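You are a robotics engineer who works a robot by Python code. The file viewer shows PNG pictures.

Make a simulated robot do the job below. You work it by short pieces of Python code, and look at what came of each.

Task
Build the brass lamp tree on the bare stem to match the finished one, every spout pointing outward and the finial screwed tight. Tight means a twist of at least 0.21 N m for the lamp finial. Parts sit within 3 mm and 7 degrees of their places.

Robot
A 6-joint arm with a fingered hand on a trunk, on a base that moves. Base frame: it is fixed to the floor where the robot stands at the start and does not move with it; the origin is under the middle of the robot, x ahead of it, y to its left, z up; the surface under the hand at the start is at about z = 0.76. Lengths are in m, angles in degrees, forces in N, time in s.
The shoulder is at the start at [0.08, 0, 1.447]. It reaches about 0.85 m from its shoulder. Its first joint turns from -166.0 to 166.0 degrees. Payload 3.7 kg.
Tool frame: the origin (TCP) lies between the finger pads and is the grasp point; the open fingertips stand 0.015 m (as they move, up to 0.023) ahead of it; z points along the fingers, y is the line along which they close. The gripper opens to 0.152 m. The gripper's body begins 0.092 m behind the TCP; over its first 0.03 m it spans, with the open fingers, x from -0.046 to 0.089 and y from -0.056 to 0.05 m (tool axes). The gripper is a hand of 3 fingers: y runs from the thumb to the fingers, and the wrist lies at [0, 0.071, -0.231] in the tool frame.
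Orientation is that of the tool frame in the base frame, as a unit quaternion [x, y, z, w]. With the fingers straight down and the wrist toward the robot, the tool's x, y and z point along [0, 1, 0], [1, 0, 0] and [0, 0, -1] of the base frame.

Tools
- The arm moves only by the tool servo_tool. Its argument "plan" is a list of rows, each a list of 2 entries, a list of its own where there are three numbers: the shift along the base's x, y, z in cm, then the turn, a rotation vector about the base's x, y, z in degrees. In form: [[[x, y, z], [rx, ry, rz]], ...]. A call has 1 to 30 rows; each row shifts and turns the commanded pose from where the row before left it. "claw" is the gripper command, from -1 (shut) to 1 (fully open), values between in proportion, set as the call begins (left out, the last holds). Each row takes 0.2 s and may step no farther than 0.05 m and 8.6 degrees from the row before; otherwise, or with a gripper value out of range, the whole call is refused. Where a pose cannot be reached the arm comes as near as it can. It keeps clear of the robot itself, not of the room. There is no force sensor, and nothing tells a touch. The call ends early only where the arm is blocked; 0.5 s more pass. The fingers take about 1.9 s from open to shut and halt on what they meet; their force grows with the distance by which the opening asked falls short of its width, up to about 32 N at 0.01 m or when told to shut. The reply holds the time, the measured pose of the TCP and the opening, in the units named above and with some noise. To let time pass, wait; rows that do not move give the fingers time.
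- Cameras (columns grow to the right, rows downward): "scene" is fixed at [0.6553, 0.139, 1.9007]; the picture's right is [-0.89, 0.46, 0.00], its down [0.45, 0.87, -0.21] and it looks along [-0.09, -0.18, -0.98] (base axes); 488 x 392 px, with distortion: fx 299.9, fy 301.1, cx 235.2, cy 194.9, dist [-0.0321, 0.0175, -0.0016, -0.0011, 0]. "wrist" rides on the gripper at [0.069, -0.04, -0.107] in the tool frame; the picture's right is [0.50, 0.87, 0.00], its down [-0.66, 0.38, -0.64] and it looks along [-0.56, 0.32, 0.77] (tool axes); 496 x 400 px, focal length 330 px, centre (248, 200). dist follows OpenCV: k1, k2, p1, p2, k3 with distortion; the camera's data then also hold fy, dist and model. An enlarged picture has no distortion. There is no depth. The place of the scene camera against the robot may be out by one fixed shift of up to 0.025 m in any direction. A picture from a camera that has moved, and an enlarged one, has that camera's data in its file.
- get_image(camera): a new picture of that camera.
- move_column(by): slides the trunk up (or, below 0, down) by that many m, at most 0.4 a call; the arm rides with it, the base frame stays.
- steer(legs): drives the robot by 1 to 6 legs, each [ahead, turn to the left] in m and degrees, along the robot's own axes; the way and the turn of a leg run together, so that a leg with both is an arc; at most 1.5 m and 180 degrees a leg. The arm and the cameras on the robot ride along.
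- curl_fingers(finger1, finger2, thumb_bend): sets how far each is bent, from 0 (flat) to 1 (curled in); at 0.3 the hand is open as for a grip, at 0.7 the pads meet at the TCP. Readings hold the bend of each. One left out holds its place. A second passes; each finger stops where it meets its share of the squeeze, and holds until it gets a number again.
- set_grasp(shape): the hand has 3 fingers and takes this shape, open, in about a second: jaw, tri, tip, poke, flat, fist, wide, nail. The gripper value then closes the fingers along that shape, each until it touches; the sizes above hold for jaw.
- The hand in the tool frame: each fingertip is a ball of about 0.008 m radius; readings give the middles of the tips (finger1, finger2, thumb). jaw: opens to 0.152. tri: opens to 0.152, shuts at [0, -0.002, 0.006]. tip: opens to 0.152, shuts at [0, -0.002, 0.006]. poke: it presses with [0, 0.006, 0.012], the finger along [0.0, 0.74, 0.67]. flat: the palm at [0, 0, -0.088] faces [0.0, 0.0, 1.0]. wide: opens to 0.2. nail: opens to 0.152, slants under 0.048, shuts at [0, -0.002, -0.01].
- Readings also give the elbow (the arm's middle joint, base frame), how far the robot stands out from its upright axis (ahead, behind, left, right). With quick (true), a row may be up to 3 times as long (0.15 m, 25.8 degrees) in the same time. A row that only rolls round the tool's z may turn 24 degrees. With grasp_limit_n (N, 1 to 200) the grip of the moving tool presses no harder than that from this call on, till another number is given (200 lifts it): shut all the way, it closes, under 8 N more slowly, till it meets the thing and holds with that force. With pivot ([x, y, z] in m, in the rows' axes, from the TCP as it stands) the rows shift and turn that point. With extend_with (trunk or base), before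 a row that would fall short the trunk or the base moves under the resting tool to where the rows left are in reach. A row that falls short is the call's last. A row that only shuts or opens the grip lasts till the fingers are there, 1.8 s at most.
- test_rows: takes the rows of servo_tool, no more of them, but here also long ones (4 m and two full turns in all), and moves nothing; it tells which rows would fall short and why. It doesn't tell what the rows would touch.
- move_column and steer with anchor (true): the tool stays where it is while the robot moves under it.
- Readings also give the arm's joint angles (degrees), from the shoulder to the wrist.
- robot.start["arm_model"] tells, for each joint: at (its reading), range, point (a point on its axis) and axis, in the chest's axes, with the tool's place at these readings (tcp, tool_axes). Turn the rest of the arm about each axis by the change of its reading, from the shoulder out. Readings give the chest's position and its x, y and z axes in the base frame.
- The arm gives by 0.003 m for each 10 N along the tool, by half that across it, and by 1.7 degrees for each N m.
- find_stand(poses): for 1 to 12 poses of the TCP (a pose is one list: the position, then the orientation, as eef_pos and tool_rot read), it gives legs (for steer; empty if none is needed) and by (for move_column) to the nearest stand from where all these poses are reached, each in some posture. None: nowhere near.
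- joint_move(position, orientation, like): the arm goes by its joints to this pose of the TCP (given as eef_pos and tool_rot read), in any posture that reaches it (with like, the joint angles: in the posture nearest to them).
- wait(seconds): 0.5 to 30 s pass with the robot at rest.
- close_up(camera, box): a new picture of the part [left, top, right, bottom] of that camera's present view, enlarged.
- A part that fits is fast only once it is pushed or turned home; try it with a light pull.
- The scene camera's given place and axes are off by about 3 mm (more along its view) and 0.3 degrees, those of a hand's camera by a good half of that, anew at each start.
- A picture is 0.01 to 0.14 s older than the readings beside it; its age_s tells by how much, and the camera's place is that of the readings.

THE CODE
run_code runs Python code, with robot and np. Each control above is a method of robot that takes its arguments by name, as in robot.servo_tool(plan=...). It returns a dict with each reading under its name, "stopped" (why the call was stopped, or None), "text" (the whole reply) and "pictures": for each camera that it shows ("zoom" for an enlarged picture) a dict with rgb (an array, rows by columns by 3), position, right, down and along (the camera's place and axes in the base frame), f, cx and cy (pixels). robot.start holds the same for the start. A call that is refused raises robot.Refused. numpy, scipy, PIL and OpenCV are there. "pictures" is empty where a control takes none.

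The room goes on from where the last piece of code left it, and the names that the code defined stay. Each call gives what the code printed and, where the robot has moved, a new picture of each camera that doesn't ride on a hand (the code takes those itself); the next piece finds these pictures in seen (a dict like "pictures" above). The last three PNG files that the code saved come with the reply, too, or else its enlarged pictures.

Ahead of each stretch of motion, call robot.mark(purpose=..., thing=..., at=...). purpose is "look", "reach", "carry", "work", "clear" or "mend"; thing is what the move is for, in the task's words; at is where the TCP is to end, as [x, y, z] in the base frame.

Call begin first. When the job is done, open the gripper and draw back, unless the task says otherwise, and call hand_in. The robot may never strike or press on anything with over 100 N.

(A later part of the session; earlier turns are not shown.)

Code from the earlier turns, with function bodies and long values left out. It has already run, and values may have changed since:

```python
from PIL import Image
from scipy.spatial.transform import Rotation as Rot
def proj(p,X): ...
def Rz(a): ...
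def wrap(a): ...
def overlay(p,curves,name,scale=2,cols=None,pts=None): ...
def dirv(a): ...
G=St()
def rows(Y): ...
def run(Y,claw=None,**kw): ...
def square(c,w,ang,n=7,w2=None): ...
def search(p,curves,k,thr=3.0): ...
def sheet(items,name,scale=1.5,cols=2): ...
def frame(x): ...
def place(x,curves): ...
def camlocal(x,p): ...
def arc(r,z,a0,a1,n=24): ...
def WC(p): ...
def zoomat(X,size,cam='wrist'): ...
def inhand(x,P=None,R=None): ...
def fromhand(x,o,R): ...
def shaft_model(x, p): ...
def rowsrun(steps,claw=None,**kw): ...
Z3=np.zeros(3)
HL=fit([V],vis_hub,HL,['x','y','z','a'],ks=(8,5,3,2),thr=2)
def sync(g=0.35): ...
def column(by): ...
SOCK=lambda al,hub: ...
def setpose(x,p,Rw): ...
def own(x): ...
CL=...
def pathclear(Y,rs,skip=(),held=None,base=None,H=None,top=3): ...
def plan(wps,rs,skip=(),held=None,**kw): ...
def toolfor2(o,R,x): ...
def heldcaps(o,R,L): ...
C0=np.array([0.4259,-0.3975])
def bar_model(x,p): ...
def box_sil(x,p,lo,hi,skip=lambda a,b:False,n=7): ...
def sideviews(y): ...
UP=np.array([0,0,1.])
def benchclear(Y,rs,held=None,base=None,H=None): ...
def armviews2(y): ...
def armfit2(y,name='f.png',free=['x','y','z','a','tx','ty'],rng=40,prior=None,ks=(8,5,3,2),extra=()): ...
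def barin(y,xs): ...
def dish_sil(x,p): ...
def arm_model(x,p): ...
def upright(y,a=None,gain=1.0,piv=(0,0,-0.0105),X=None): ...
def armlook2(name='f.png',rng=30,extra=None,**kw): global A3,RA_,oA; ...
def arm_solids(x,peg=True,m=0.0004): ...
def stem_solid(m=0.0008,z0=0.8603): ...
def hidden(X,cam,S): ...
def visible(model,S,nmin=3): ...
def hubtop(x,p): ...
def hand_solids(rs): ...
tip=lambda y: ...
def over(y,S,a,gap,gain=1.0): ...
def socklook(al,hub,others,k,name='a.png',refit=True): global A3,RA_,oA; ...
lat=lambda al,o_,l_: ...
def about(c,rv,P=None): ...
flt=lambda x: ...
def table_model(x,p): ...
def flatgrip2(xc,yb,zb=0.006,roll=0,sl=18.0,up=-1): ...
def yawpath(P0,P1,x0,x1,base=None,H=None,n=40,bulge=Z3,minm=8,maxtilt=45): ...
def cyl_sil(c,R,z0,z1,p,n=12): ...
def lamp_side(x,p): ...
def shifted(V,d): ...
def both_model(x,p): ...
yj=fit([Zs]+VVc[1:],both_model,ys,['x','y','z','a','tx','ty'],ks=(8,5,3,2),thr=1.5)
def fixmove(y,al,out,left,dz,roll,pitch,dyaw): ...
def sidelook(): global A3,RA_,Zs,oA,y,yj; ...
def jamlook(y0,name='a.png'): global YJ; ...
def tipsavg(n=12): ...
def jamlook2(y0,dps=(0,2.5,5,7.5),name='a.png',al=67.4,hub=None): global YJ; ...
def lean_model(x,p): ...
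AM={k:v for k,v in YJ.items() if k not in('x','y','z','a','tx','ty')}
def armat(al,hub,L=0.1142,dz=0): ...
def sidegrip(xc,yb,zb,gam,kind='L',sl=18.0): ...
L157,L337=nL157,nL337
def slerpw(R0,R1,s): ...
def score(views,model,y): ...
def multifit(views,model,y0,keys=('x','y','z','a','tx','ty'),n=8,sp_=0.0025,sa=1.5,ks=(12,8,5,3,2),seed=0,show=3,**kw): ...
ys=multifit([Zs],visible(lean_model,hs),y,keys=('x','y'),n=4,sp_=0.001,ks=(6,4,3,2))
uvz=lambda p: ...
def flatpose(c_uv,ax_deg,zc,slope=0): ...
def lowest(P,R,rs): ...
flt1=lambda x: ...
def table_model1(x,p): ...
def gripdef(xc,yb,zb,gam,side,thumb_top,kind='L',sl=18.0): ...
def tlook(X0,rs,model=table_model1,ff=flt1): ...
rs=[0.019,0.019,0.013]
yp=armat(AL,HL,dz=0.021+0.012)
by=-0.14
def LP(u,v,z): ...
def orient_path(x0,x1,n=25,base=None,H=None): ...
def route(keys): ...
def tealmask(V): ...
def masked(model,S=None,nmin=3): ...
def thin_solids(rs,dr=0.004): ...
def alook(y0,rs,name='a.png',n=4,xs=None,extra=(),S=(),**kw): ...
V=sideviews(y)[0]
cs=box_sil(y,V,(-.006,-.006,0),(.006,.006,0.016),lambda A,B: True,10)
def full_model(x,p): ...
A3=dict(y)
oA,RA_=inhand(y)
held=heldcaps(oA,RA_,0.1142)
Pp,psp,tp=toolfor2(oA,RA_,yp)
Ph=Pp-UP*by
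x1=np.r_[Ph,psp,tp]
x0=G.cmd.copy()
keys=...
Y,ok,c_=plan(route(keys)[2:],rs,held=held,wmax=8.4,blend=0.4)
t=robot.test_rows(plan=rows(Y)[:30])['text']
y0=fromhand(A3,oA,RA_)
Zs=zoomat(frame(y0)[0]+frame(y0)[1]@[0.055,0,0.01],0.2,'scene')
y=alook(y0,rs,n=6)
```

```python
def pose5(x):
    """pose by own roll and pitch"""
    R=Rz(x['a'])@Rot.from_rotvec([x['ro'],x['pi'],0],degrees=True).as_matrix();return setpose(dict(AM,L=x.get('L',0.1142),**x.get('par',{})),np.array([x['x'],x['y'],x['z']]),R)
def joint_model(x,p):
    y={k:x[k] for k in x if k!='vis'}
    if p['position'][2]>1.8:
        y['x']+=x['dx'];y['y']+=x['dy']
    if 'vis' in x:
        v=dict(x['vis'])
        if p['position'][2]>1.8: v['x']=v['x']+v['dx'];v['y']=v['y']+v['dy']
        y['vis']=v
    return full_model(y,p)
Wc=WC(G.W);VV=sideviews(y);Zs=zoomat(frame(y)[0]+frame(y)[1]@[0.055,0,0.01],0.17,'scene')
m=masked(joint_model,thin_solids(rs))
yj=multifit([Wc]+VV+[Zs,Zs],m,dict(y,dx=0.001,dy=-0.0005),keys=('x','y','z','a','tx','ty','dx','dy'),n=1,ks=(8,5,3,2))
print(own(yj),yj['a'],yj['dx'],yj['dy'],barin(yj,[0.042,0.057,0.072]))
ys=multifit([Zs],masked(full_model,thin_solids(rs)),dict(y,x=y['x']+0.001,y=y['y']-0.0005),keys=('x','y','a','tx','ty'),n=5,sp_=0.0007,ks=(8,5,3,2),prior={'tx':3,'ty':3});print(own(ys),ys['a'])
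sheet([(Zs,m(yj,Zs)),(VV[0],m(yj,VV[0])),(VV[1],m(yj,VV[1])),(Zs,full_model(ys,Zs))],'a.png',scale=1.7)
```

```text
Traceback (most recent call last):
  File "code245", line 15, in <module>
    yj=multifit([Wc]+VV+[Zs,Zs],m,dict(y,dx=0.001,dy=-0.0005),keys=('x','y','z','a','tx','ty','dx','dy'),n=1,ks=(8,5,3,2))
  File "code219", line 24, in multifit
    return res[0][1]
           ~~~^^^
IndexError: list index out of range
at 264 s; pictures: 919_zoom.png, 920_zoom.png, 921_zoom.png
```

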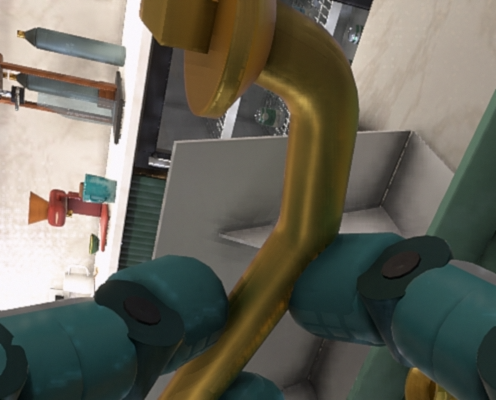

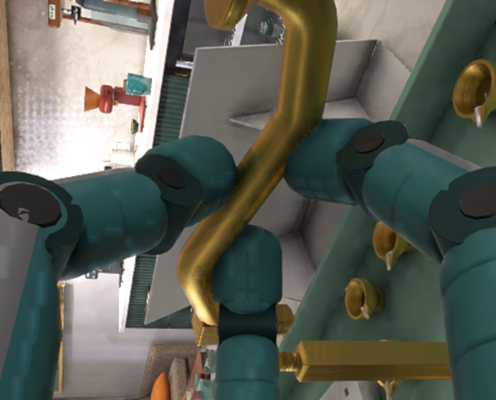

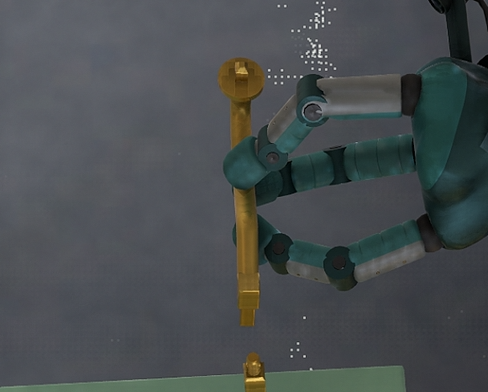

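```python
from scipy.optimize import least_squares as lsq
ANG=('a','tx','ty','ro','pi','angc')
def fit2(views,model,x0,keys,ks=(8,5,3,2),prior=None,thr=1.5,wts=None):
    x=dict(x0);x.pop('vis',None);sc=np.array([1.0 if k in ANG else 0.001 for k in keys]);prior=prior or {};wts=wts or [1]*len(views)
    for k in ks:
        xv=dict(x);D=[]
        for V,wt in zip(views,wts):
            cs=model(dict(x,vis=xv),V)
            if len(cs): e,n,w=search(V,cs,k,thr);D.append((V,e,n,(w>0)*wt))
        def f(p):
            y=dict(xv,vis=xv);y.update({kk:xv[kk]+p[i]*sc[i] for i,kk in enumerate(keys)})
            r=[((proj(V,np.concatenate(model(y,V)))-e)*n).sum(1)*w for V,e,n,w in D]
            return np.concatenate(r+[[(y[kk]-x0[kk])/s for kk,s in prior.items()],p*1e-2])
        R_=lsq(f,np.zeros(len(keys)),loss='cauchy',f_scale=max(0.6,k/4),diff_step=None,x_scale=1.0,max_nfev=12,jac=lambda p: (lambda f0: np.stack([(f(p+0.02*e_)-f0)/0.02 for e_ in np.eye(len(p))],1))(f(p)))
        x.update({kk:xv[kk]+R_.x[i]*sc[i] for i,kk in enumerate(keys)})
    return x
def mfit(views,model,y0,keys=('x','y','z','a','tx','ty'),n=4,sp_=0.001,sa=1.0,seed=0,show=2,**kw):
    rng=np.random.default_rng(seed);res=[]
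    for i in range(n):
        y=dict(y0)
        if i:
            for k in keys: y[k]=y[k]+rng.normal()*(sa if k in ANG else sp_)
        y=fit2(views,model,y,list(keys),**kw);s=score(views,model,y);res.append((s,y))
    res.sort(key=lambda t:-t[0][0])
    for s,y in res[:show]: print('  ',s,{k:round(float(y[k]),1 if k in ANG else 4) for k in keys})
    return res[0][1]
import time;t0=time.time()
yj=mfit([Wc]+VV+[Zs],m,dict(y,dx=0.001,dy=-0.0005),keys=('x','y','z','a','tx','ty','dx','dy'),n=3,wts=[1,1,1,1,2]);print(time.time()-t0)
print(own(yj),yj['a'],yj['dx'],yj['dy'],barin(yj,[0.042,0.057,0.072]))
ys=mfit([Zs],masked(full_model,thin_solids(rs)),dict(y,x=y['x']+0.001,y=y['y']-0.0005),keys=('x','y','a','tx','ty'),n=4,sp_=0.0007);print(own(ys),ys['a'])
sheet([(Zs,m(yj,Zs)),(VV[0],m(yj,VV[0])),(VV[1],m(yj,VV[1])),(Zs,full_model(ys,Zs))],'a.png',scale=1.7)
```

```text
(355, 551) {'x': 0.4158, 'y': -0.4207, 'z': 1.0334, 'a': -113.8, 'tx': -1.7, 'ty': -4.1, 'dx': 0.0015, 'dy': 0.0003}
   (341, 548) {'x': 0.4159, 'y': -0.4206, 'z': 1.0335, 'a': -113.8, 'tx': -1.5, 'ty': -4.1, 'dx': 0.0013, 'dy': 0.0001}
102.31954145431519
[4.41 0.09] -113.81813704472415 0.0015051618217757864 0.00032890041339620163 [[-0.016  -0.0006  0.0075]
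 [-0.0003 -0.      0.0085]
 [ 0.0154  0.0005  0.0094]]
   (168, 223) {'x': 0.4174, 'y': -0.42, 'a': -113.8, 'tx': -1.8, 'ty': -3.7}
   (165, 223) {'x': 0.4174, 'y': -0.42, 'a': -113.8, 'tx': -1.8, 'ty': -3.6}
[ 4.08 -0.15] -113.81519742802158
at 264 s; pictures: a.png
```

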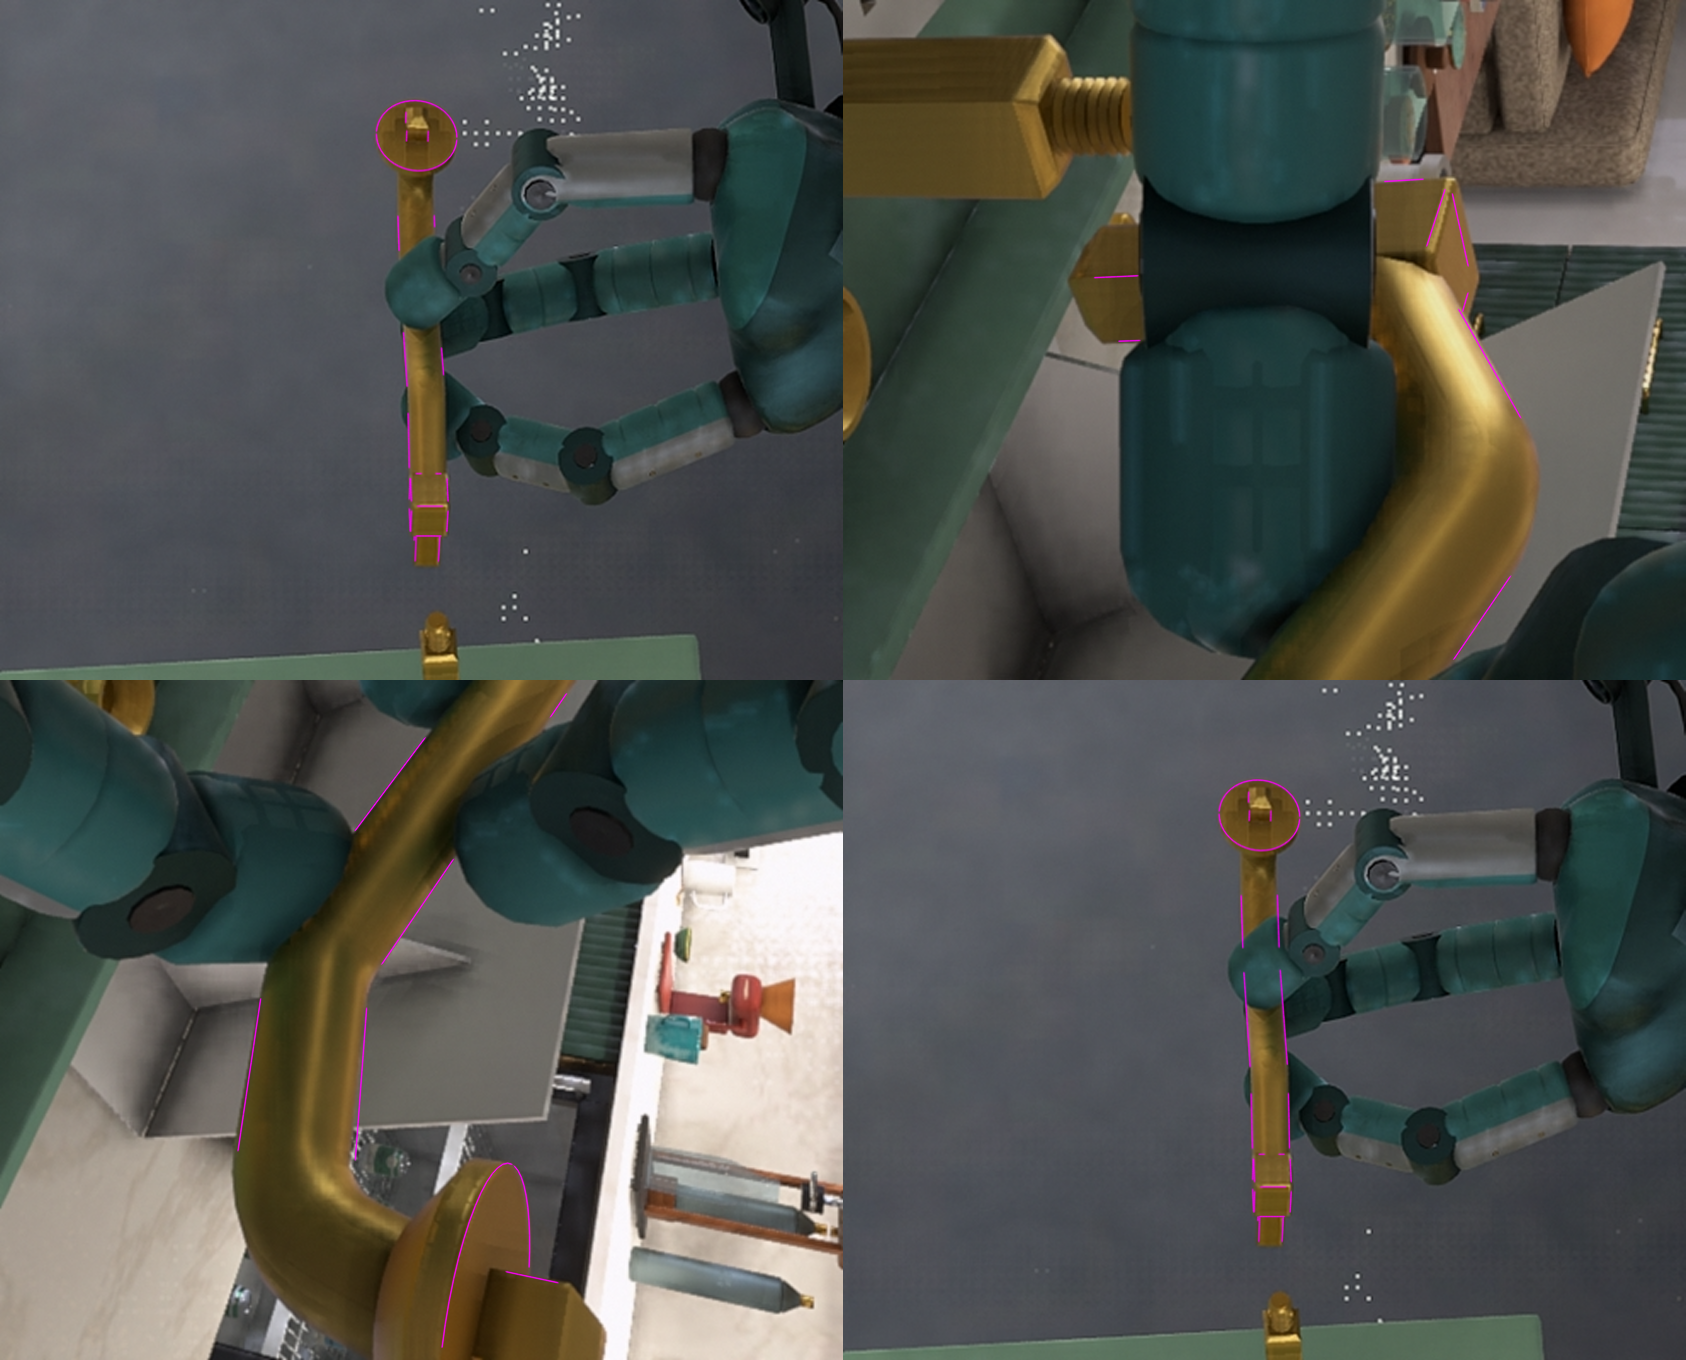

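```python
y={k:v for k,v in yj.items() if k not in('dx','dy')};A3=dict(y);oA,RA_=inhand(y);held=heldcaps(oA,RA_,0.1142)
Yc=np.array([np.r_[G.P+UP*by*a,G.psi,G.t] for a in np.linspace(0,1,15)]);pathclear(Yc,rs,(),held,H=G.H+by,top=5)
r=column(by)
y0=fromhand(A3,oA,RA_);Wc=WC(G.W)
Zh=zoomat(np.r_[C0,0.86],0.09);Zs=zoomat(frame(y0)[0]+frame(y0)[1]@[0.035,0,0.01],0.2,'scene')
sheet([Wc,(Zh,hubtop(HL,Zh)),Zh,(Zs,full_model(y0,Zs))],'a.png',scale=1.7)
print(HL)
```

```text
  clear mm [(7.1, 'hubL', 'held', 14), (10.1, 'stem', 'held', 9), (16.6, 'L337', 'held', 14), (18.9, 'L157', 'held', 14), (41.6, 'foot', 'held', 14)]
t=266.0 P=[ 0.3843 -0.4681  0.9103] psi=-218.5 tilt=[-30.7 -73.2] w=0.0137 H=1.149 q=[-18, 33, 0, 66, 117, -60, 101]
  lag mm/deg [-0.6 -0.4  1. ] [-0.02 -0.23  0.1 ]
{'x': 0.4259, 'y': -0.3977, 'z': 0.8603, 'a': -24.3, 'R': 0.0294, 'wc': 0.0124, 'angc': 0, 'rs': 0.0203, 'ws': 0.0085, 'h': np.float64(0.021029694713390956), 'bottom': 0, 'tx': 0, 'ty': 0}
at 266 s; pictures: scene, a.png
```

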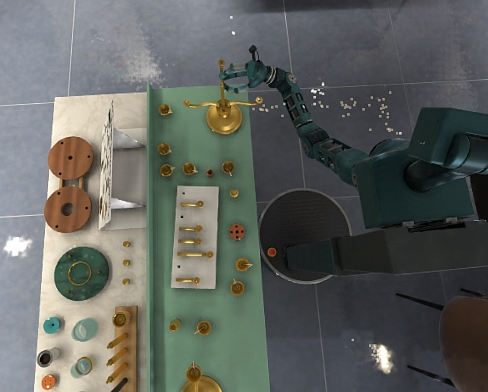

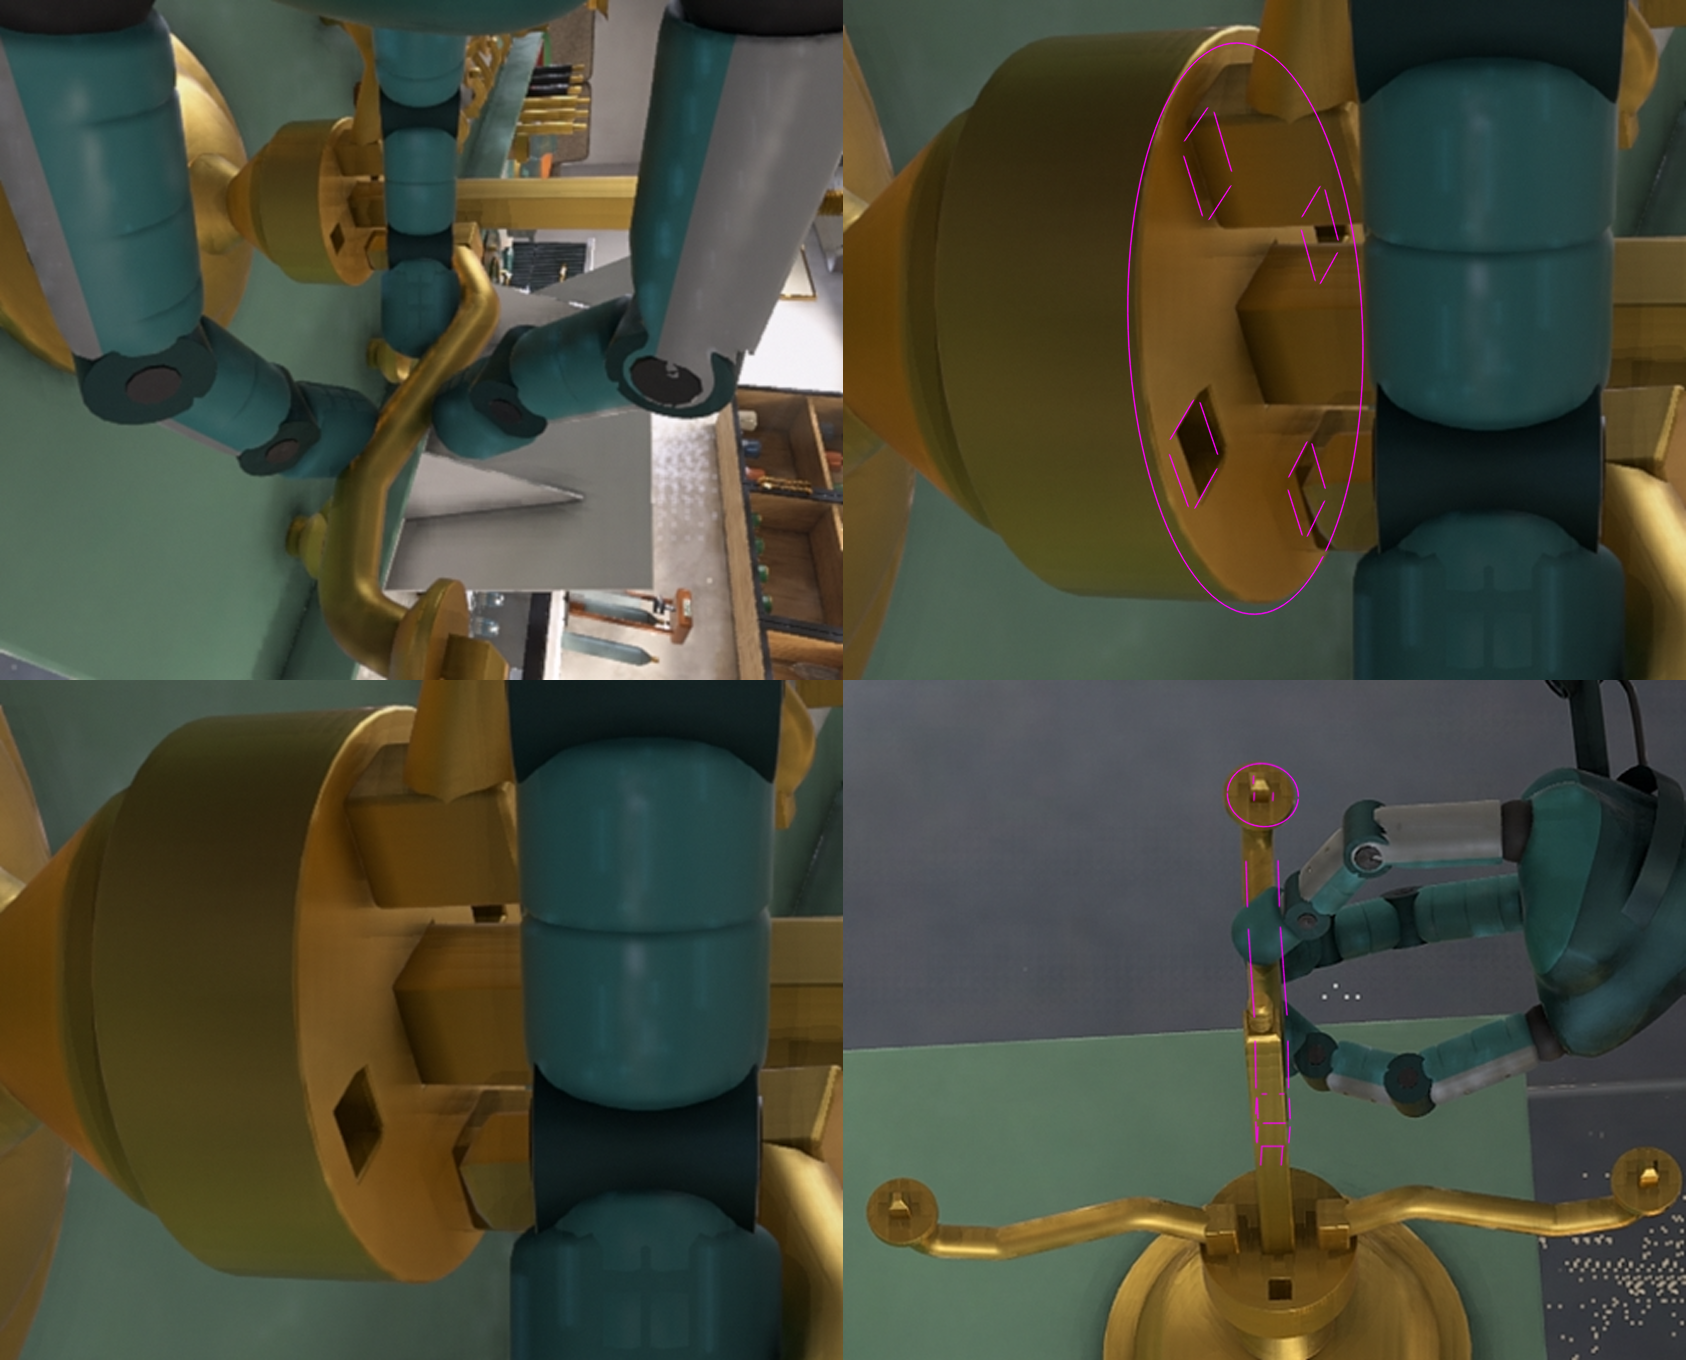

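```python
def isscene(V): return V['position'][2]>1.8
def fit3(views,model,x0,keys,ks=(8,5,3,2),prior=None,thr=1.5,wts=None):
    """rigid fit; dx,dy shift the thing in scene views only"""
    x=dict(x0);x.pop('vis',None);sc=np.array([1.0 if k in ANG else 0.001 for k in keys]);prior=prior or {};wts=wts or [1]*len(views)
    sh=lambda x,V: dict(x,x=x['x']+x.get('dx',0),y=x['y']+x.get('dy',0)) if isscene(V) else x
    for k in ks:
        xv=dict(x);D=[];good=0
        for V,wt in zip(views,wts):
            cs=model(sh(x,V),V)
            if not len(cs): continue
            e,n,w=search(V,cs,k,thr);o,R=frame(sh(x,V));Xl=(np.concatenate(cs)-o)@R;g=w>0;D.append((V,e[g],n[g],Xl[g],wt))
        def f(p,raw=False):
            y=dict(xv);y.update({kk:xv[kk]+p[i]*sc[i] for i,kk in enumerate(keys)});r=[]
            for V,e,n,Xl,wt in D:
                o,R=frame(sh(y,V));r.append(((proj(V,o+Xl@R.T)-e)*n).sum(1)*(1 if raw else wt))
            return np.concatenate(r) if raw else np.concatenate(r+[[(y[kk]-x0[kk])/s for kk,s in prior.items()],p*1e-2])
        p=np.zeros(len(keys));fs=max(0.6,k/4)
        for it in range(6):
            f0=f(p);J=np.stack([(f(p+0.02*e_)-f0)/0.02 for e_ in np.eye(len(p))],1);w=1/(1+(f0/fs)**2);w[len(f0)-len(p)-len(prior):]=1
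            p=p-np.linalg.solve(J.T@(J*w[:,None]),J.T@(w*f0))
        x.update({kk:xv[kk]+p[i]*sc[i] for i,kk in enumerate(keys)})
    r=f(p,True);x['sc']=float((1/(1+(r/0.7)**2)).sum());return x
def mfit(views,model,y0,keys=('x','y','z','a','tx','ty'),n=4,sp_=0.001,sa=1.0,seed=0,show=2,**kw):
    rng=np.random.default_rng(seed);res=[]
    for i in range(n):
        y=dict(y0)
        if i:
            for k in keys: y[k]=y[k]+rng.normal()*(sa if k in ANG else sp_)
        res.append(fit3(views,model,y,list(keys),**kw))
    res.sort(key=lambda t:-t['sc'])
    for y in res[:show]: print('  ',round(y['sc']),{k:round(float(y[k]),1 if k in ANG else 4) for k in keys})
    return res[0]
def hub_side(x,p):
    """hub seen from the side and above: outline, near rims, free sockets, stem"""
    c=np.array([x['x'],x['y']]);z=x['z'];h=x.get('hh',0.0215);Rr=x.get('Rr',0.0298);cs,a,b=cyl_sil(c,Rr,z-h+0.0012,z-0.0012,p)
    cs+=[np.r_[c,0]+arc(Rr-0.0003,z-h+0.0003,a-b,a+b,40),np.r_[c,0]+arc(Rr-0.0003,z-0.0003,a+b,a-b+360,40)]
    cs+=place(x,sum([square((*(0.0203*dirv(90*k)),0),0.0085,0,12) for k in x['ks']],[]))
    if x.get('stem',1): cs+=shaft_model(dict(x=c[0],y=c[1],w=0.0117,a=-22.9,z0=z+0.002,z1=min(z+0.1,0.99)),p)
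    return cs
def stemsolid(): return [('b',np.r_[C0,0],Rz(-22.9),np.array([-.0064,-.0064,0.85]),np.array([.0064,.0064,1.004])),('c',np.r_[C0,1.004],np.r_[C0,1.012],0.0046)]
def seated(others): return sum([arm_solids(k,peg=False) for k in others],[])
def align(al,hub,others,rs,k,n=3,hubfit=True,name='a.png',extraS=()):
    """pose of the held arm against its socket, by wrist and by scene camera"""
    global oA,RA_,A3,HW,YS,Zs_,VV_
    y0=fromhand(A3,oA,RA_);Wc=WC(G.W);VV=sideviews(y0) if y0['L']>0.1 else shortviews(y0);o,R=frame(y0)
    hubS=[('c',np.array([hub['x'],hub['y'],hub['z']-0.02]),np.array([hub['x'],hub['y'],hub['z']-0.0201]),0.0),('b',np.array([hub['x'],hub['y'],hub['z']]),Rz(hub['a']),np.array([-.028,-.028,-0.03]),np.array([.028,.028,0.0015]))]
    ts=thin_solids(rs);m=masked(full_model,ts+stemsolid()+seated(others)+hubS[1:]+list(extraS))
    Zs=zoomat(o+R@[y0['L']*0.45,0,0.01],0.19,'scene')
    y=mfit([Wc]+VV+[Zs],m,dict(y0,dx=HW.get('ox',0),dy=HW.get('oy',0)),keys=('x','y','z','a','tx','ty','dx','dy'),n=n,sp_=0.0007,sa=0.7,wts=[1,1,1,1,1.5],show=2)
    dx,dy=y.pop('dx'),y.pop('dy');ys=dict(y,x=y['x']+dx,y=y['y']+dy);YS=ys
    o2,Rn=inhand(y);print('in-hand change mm',((o2-oA)*1e3).round(1),'deg (own axes)',Rot.from_matrix(RA_.T@Rn).as_rotvec(degrees=True).round(1),'bar',barin(y,[0.057 if y['L']>0.1 else 0.031]),G.last['fingertips']);oA,RA_=o2,Rn;A3=dict(y)
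    Zh=[zoomat(np.array([hub['x'],hub['y'],hub['z']-0.005]),0.09),zoomat(SOCK(al,hub)+UP*0.006,0.05)]
    mh=masked(hub_side,ts+arm_solids(y)+seated(others)+list(extraS))
    X=mfit(Zh,mh,dict(hub,x=hub['x']-dx,y=hub['y']-dy,z=hub['z']+HW.get('oz',0),ks=(k,)),keys=('x','y','z'),n=n,sp_=0.001,ks=(10,6,4,3,2),show=1)
    HW.update(ox=dx,oy=dy,oz=X['z']-hub['z']);print('offsets mm: arm',(np.array([dx,dy])*1e3).round(1),'hub',(np.array([hub['x']-X['x'],hub['y']-X['y'],hub['z']-X['z']])*1e3).round(1))
    ew=tip(y)-SOCK(al,X);es=tip(ys)-SOCK(al,hub)
    cam=np.array([0.6553,0.139,1.9007]);vd=(tip(ys)-cam);es=es+vd*(ew[2]-es[2])/vd[2]
    lk=(tip(y)-Wc['position'])[:2];lk/=np.linalg.norm(lk);e=ew.copy();e[:2]+=lk*(0.7*((es-ew)[:2]@lk))+0.2*((es-ew)[:2]-lk*((es-ew)[:2]@lk))
    for nm,q in (('wrist',ew),('scene',es),('BEST',e)): print(nm,'out %.1f left %.1f up %.1f'%(q[:2]@dirv(al)*1e3,q[:2]@dirv(al+90)*1e3,q[2]*1e3))
    print('roll,pitch',own(y),'yaw err %.1f'%wrap(y['a']-al))
    sheet([(Zh[0],mh(X,Zh[0])),(Zh[1],mh(X,Zh[1])+m(y,Zh[1])),(VV[2],m(y,VV[2])),(Zs,m(ys,Zs))],name,scale=1.6);Zs_,VV_=Zs,VV
    return y,e
HW=dict(ox=0.0012,oy=0,oz=0);t0=time.time()
y,e=align(245.7,HL,[L157,L337],rs,3);print(time.time()-t0)
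```

```text
179 {'x': 0.4164, 'y': -0.4192, 'z': 0.8948, 'a': -113.7, 'tx': -1.4, 'ty': -4.1, 'dx': 0.0007, 'dy': -0.0012}
   179 {'x': 0.416, 'y': -0.4194, 'z': 0.8947, 'a': -113.9, 'tx': -1.6, 'ty': -4.2, 'dx': 0.0014, 'dy': -0.0011}
in-hand change mm [-0.4 -0.2  0.1] deg (own axes) [0.  0.3 0.2] bar [[-0.0005 -0.0001  0.0088]] [[0.0172, 0.0094, 0.007], [-0.0171, 0.01, 0.0068], [0.0003, -0.013, 0.0054]]
   79 {'x': 0.4254, 'y': -0.3964, 'z': 0.8609}
offsets mm: arm [ 0.7 -1.2] hub [ 0.5 -1.3 -0.6]
wrist out 4.0 left 2.7 up 13.0
scene out 4.2 left 2.9 up 13.0
BEST out 4.0 left 2.7 up 13.0
roll,pitch [4.38 0.35] yaw err 0.6
17.6799898147583
at 266 s; pictures: a.png
```

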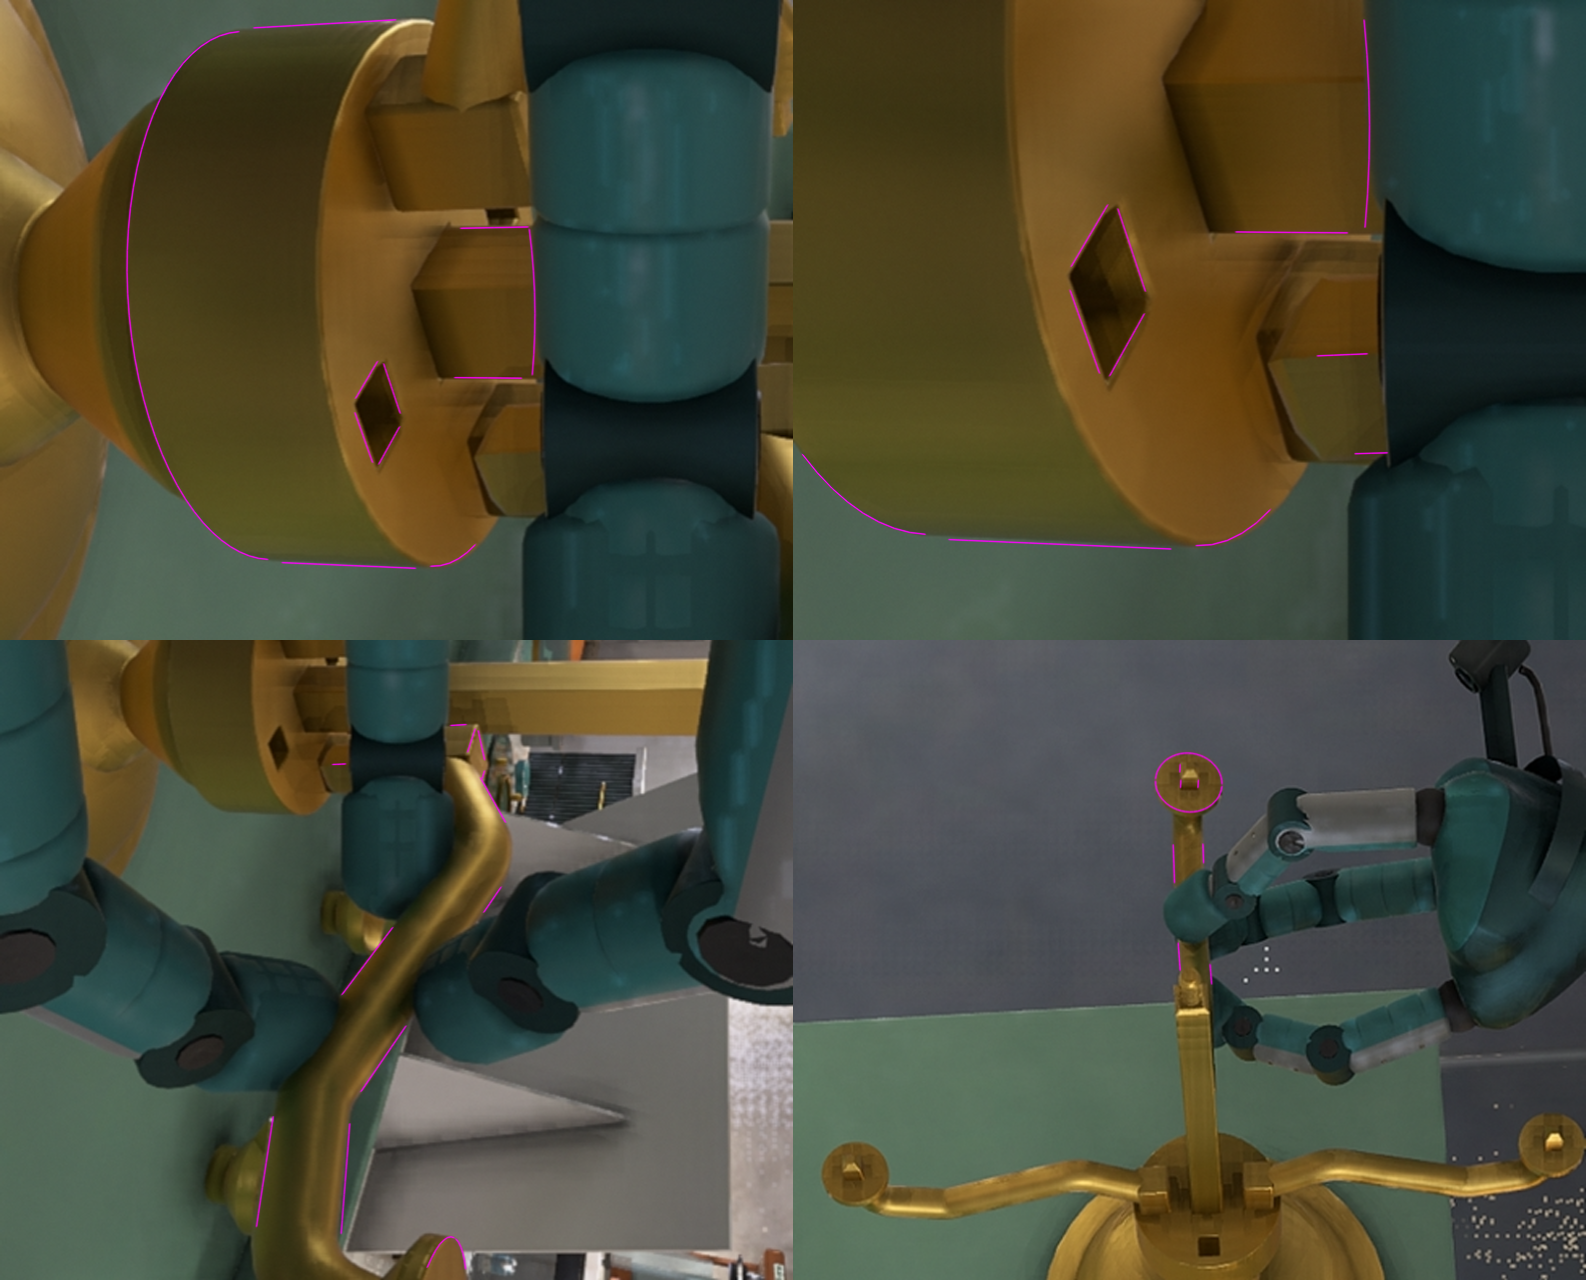

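```python
def correct(y,e,al,gap,gain=1.0,pitch0=0.0,n=None,lat_gain=1.0):
    ro,pi=own(y);d,rv=fixmove(y,al,e[:2]@dirv(al)*1e3*lat_gain,e[:2]@dirv(al+90)*1e3*lat_gain,gap-e[2],ro*gain,(pi-pitch0)*gain,wrap(y['a']-al)*gain)
    dz=gap-e[2];dl=d-UP*dz
    if abs(dz)>0.006: st=[(dl*0.55+UP*dz*0.2,rv*0.55),(dl*0.45+UP*dz*0.4,rv*0.45),(UP*dz*0.3,Z3),(UP*dz*0.1,Z3)]
    else: st=[(dl*0.7+UP*dz*0.3,rv*0.7),(dl*0.3+UP*dz*0.5,rv*0.3),(UP*dz*0.2,Z3)]
    return rowsrun(st)
robot.mark(purpose='carry',thing='long arm',at=[float(v) for v in toolfor2(oA,RA_,armat(245.7,HL))[0]])
r=correct(y,e,245.7,0.002)
y,e=align(245.7,HL,[L157,L337],rs,3)
```

```text
t=267.1 P=[ 0.3855 -0.4639  0.8996] psi=-218.9 tilt=[-29.6 -68.7] w=0.0137 H=1.149 q=[-18, 31, 0, 70, 111, -58, 106]
  cmd [   0.3859   -0.4649    0.8993 -218.7269  -29.5885  -68.8817] lag mm [-0.3  0.3  0.1]
   189 {'x': 0.4165, 'y': -0.4151, 'z': 0.8838, 'a': -114.7, 'tx': 0.3, 'ty': -0.1, 'dx': 0.0024, 'dy': -0.0005}
   182 {'x': 0.4166, 'y': -0.415, 'z': 0.8838, 'a': -114.6, 'tx': 0.3, 'ty': -0.0, 'dx': 0.0023, 'dy': -0.0005}
in-hand change mm [ 0.3 -0.6 -0.4] deg (own axes) [ 0.1  0.1 -0.5] bar [[-0.0002 -0.0004  0.008 ]] [[0.0172, 0.0094, 0.007], [-0.0171, 0.01, 0.0068], [0.0003, -0.013, 0.0054]]
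   67 {'x': 0.4243, 'y': -0.397, 'z': 0.8616}
offsets mm: arm [ 2.4 -0.5] hub [ 1.6 -0.7 -1.3]
wrist out -0.7 left 0.4 up 1.2
scene out -0.5 left 1.0 up 1.2
BEST out -0.8 left 0.6 up 1.2
roll,pitch [-0.05  0.27] yaw err -0.4
at 267 s; pictures: scene, a.png
```

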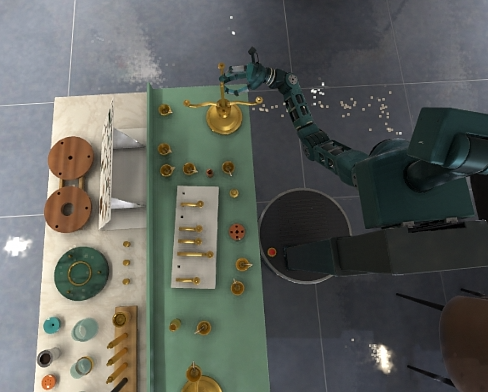

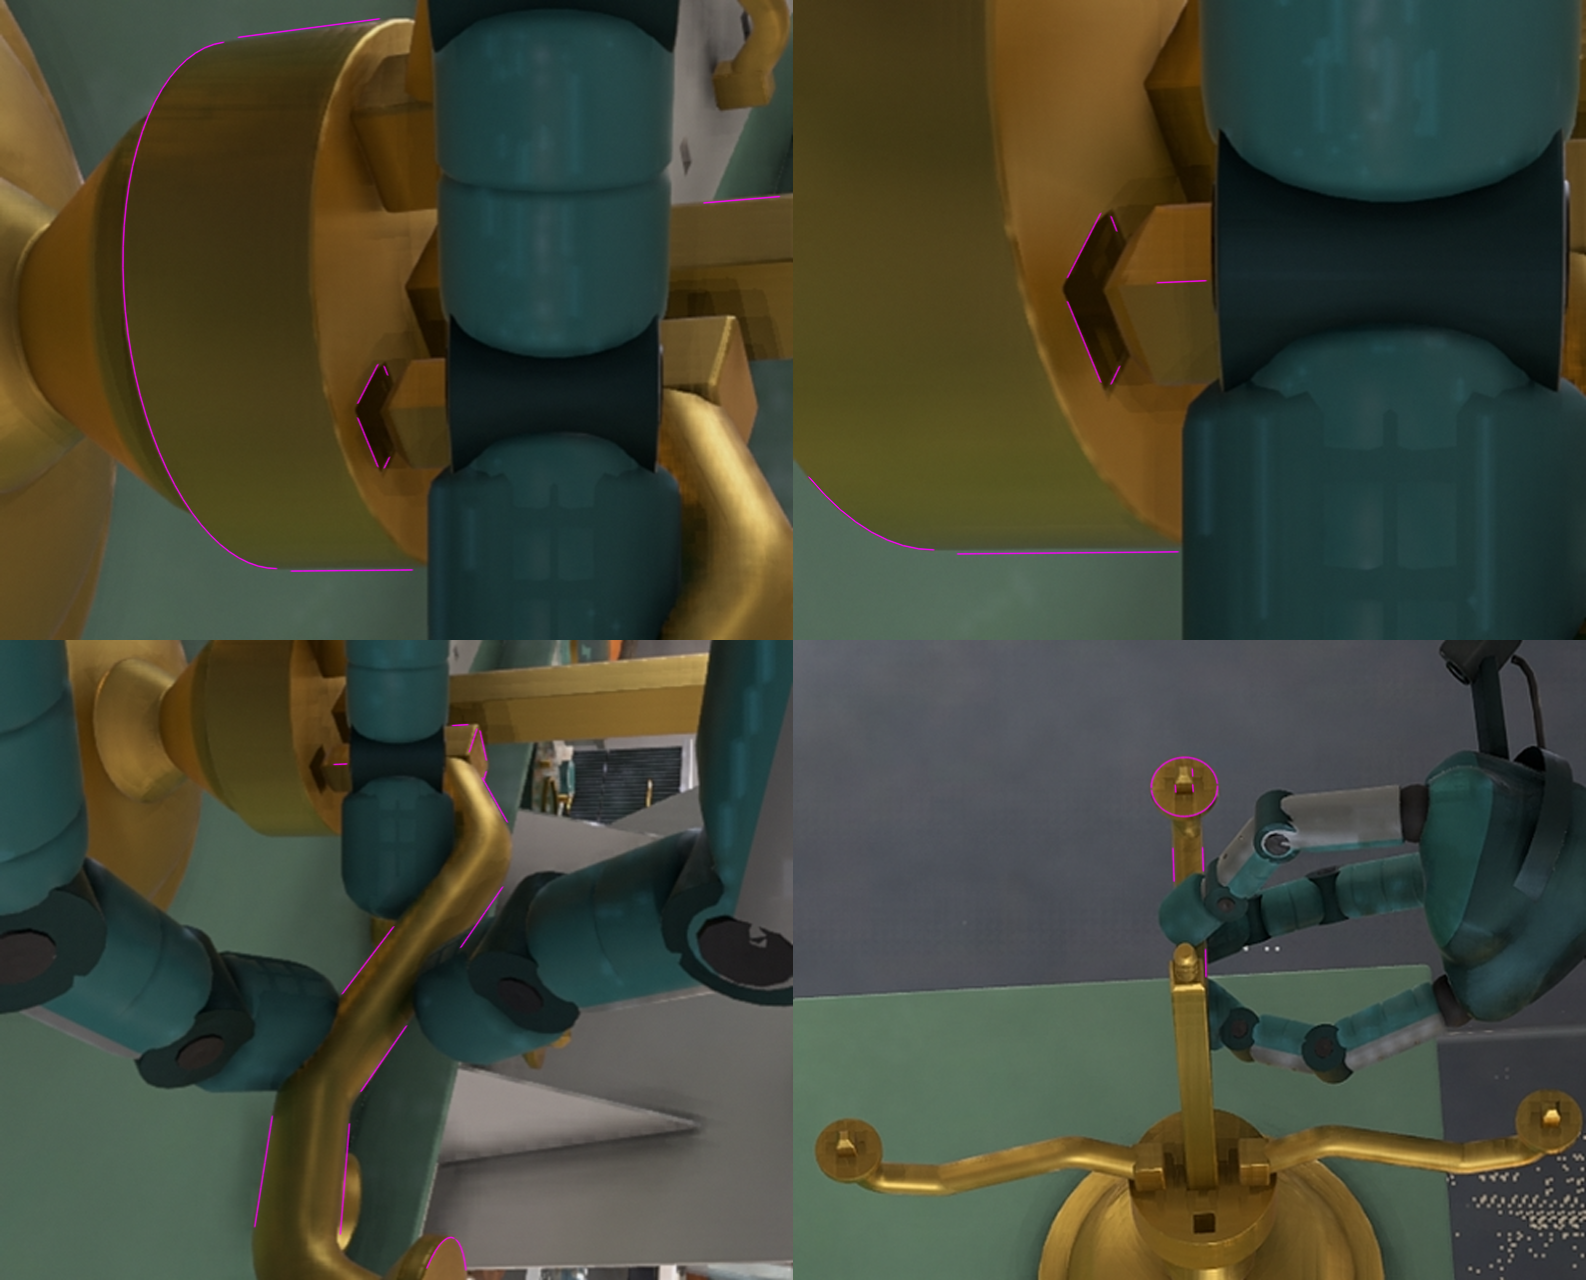

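```python
r=rowsrun([(lat(245.7,0.65,-0.5)-UP*0.001,Z3),(-UP*0.0025,Z3),(-UP*0.002,Z3)])
y,e=align(245.7,HL,[L157,L337],rs,3,n=2)
```

```text
t=268.2 P=[ 0.3845 -0.4645  0.8925] psi=-218.8 tilt=[-29.6 -68.8] w=0.0134 H=1.149 q=[-18, 31, 0, 69, 111, -59, 104]
  cmd [   0.3852   -0.4653    0.8938 -218.7269  -29.5885  -68.8817] lag mm [-0.3  0.7 -1.4]
   180 {'x': 0.416, 'y': -0.4164, 'z': 0.877, 'a': -114.4, 'tx': 0.9, 'ty': 1.9, 'dx': 0.0011, 'dy': -0.0004}
   162 {'x': 0.4178, 'y': -0.4161, 'z': 0.8772, 'a': -113.5, 'tx': 0.0, 'ty': -2.4, 'dx': -0.0, 'dy': -0.0014}
in-hand change mm [ 0.2 -0.6  0.7] deg (own axes) [-2.1 -0.2  0.2] bar [[-0.0001 -0.0013  0.0093]] [[0.0155, 0.0094, 0.0051], [-0.0158, 0.009, 0.007], [-0.0005, -0.015, 0.0076]]
   50 {'x': 0.4254, 'y': -0.3965, 'z': 0.8587}
offsets mm: arm [ 1.1 -0.4] hub [ 0.5 -1.2  1.6]
wrist out 1.7 left -1.2 up -2.7
scene out -0.3 left -0.9 up -2.7
BEST out 0.6 left -0.6 up -2.7
roll,pitch [-2.12  0.04] yaw err -0.1
at 268 s; pictures: scene, a.png
```

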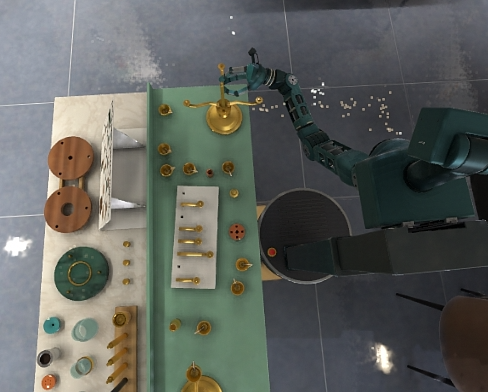

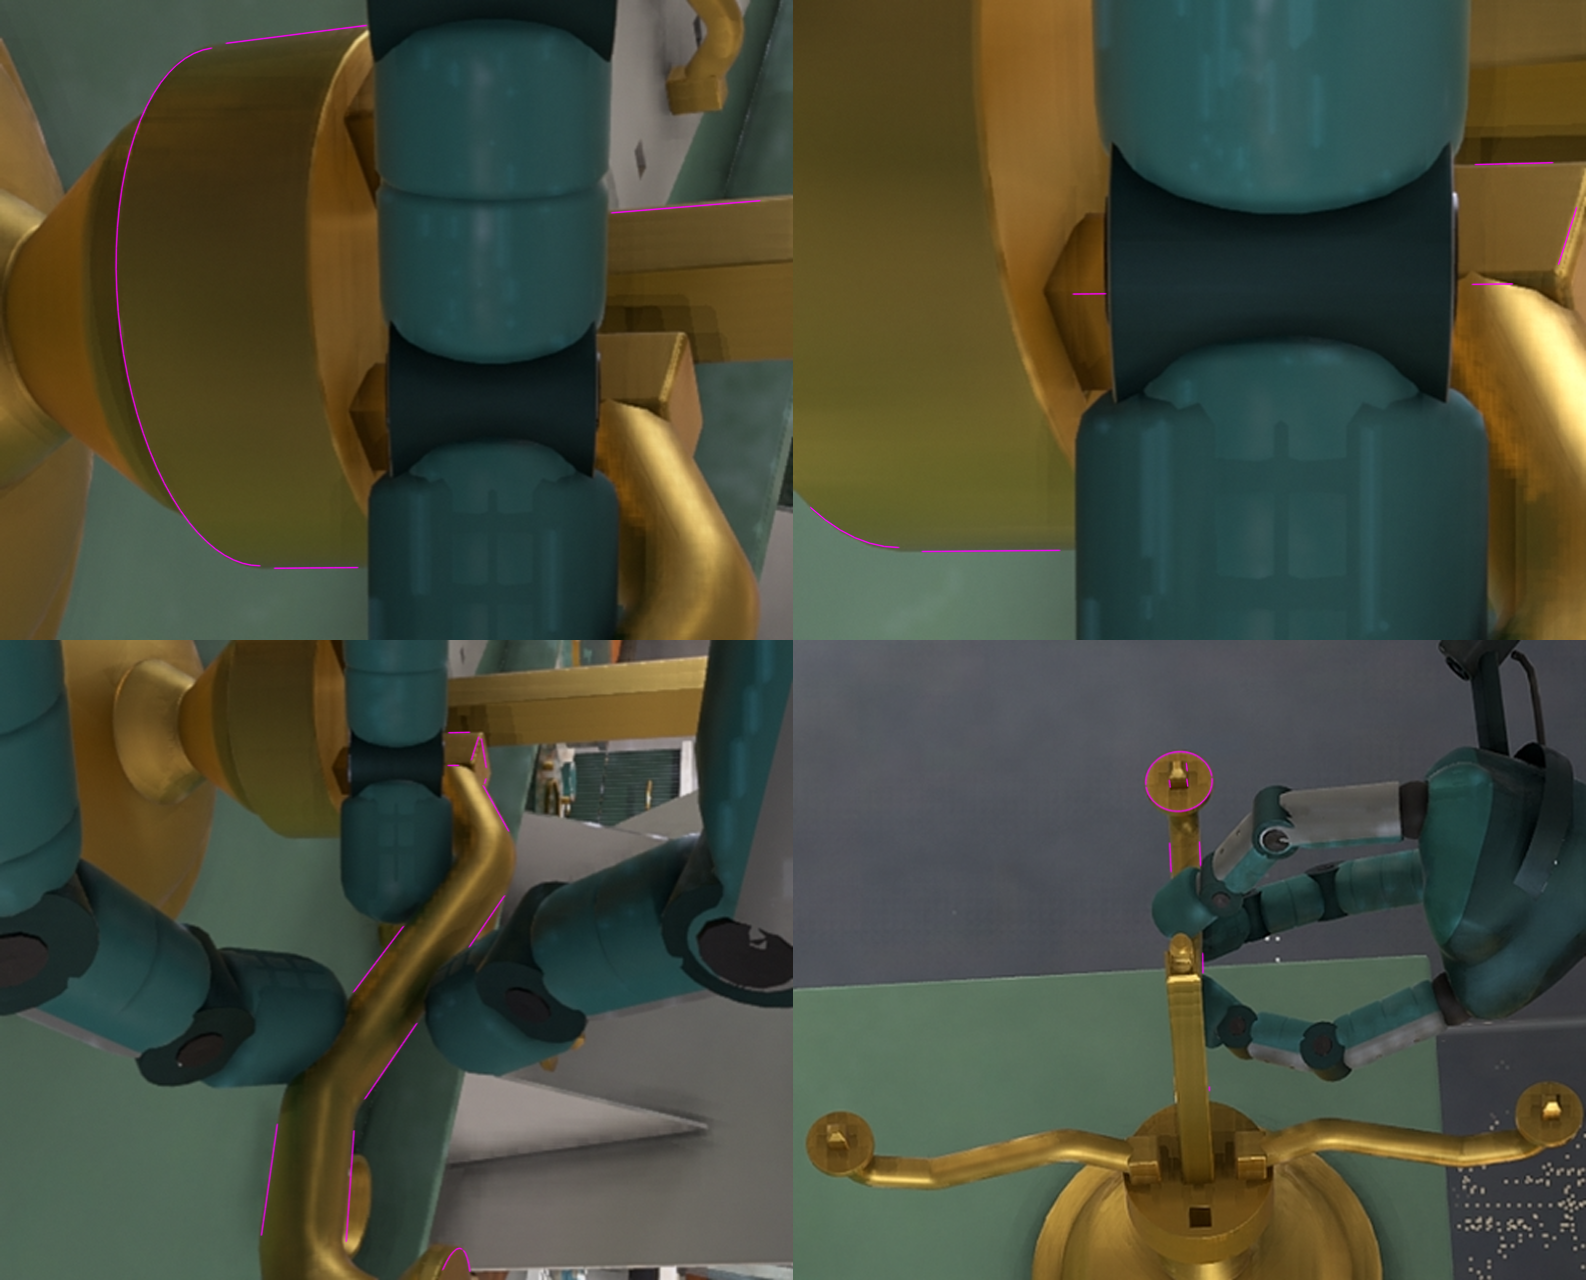

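```python
r=rowsrun([(lat(245.7,0,-0.7)-UP*0.0012,Z3),(-UP*0.0018,Z3),(-UP*0.0012,Z3)])
HW['oz']=0.001
y,e=align(245.7,HL,[L157,L337],rs,3,n=3)
```

```text
t=269.3 P=[ 0.3831 -0.4656  0.8872] psi=-218.9 tilt=[-29.6 -68.8] w=0.0101 H=1.149 q=[-17, 31, 0, 68, 112, -59, 103]
  cmd [   0.3846   -0.465     0.8896 -218.7269  -29.5885  -68.8817] lag mm [-0.7 -0.4 -1.5]
   60 {'x': 0.4146, 'y': -0.4177, 'z': 0.8703, 'a': -113.3, 'tx': -0.3, 'ty': 2.7, 'dx': -0.0021, 'dy': -0.0066}
   56 {'x': 0.4143, 'y': -0.4173, 'z': 0.8725, 'a': -114.4, 'tx': 1.2, 'ty': 3.2, 'dx': 0.0034, 'dy': 0.0017}
in-hand change mm [0.8 1.4 0.4] deg (own axes) [-0.3 -1.5  1.1] bar [[-0.0001 -0.0015  0.0105]] [[0.0155, 0.0094, 0.0051], [-0.0158, 0.0092, 0.0058], [-0.0007, -0.0109, 0.0043]]
   16 {'x': 0.5125, 'y': -0.3296, 'z': 0.7968}
offsets mm: arm [-2.1 -6.6] hub [-86.6 -68.1  63.5]
wrist out 100.8 left -53.9 up 52.5
scene out -27.1 left -2.8 up 52.5
BEST out 23.0 left -3.1 up 52.5
roll,pitch [-2.4  -1.33] yaw err 1.0
at 269 s; pictures: scene, a.png
```

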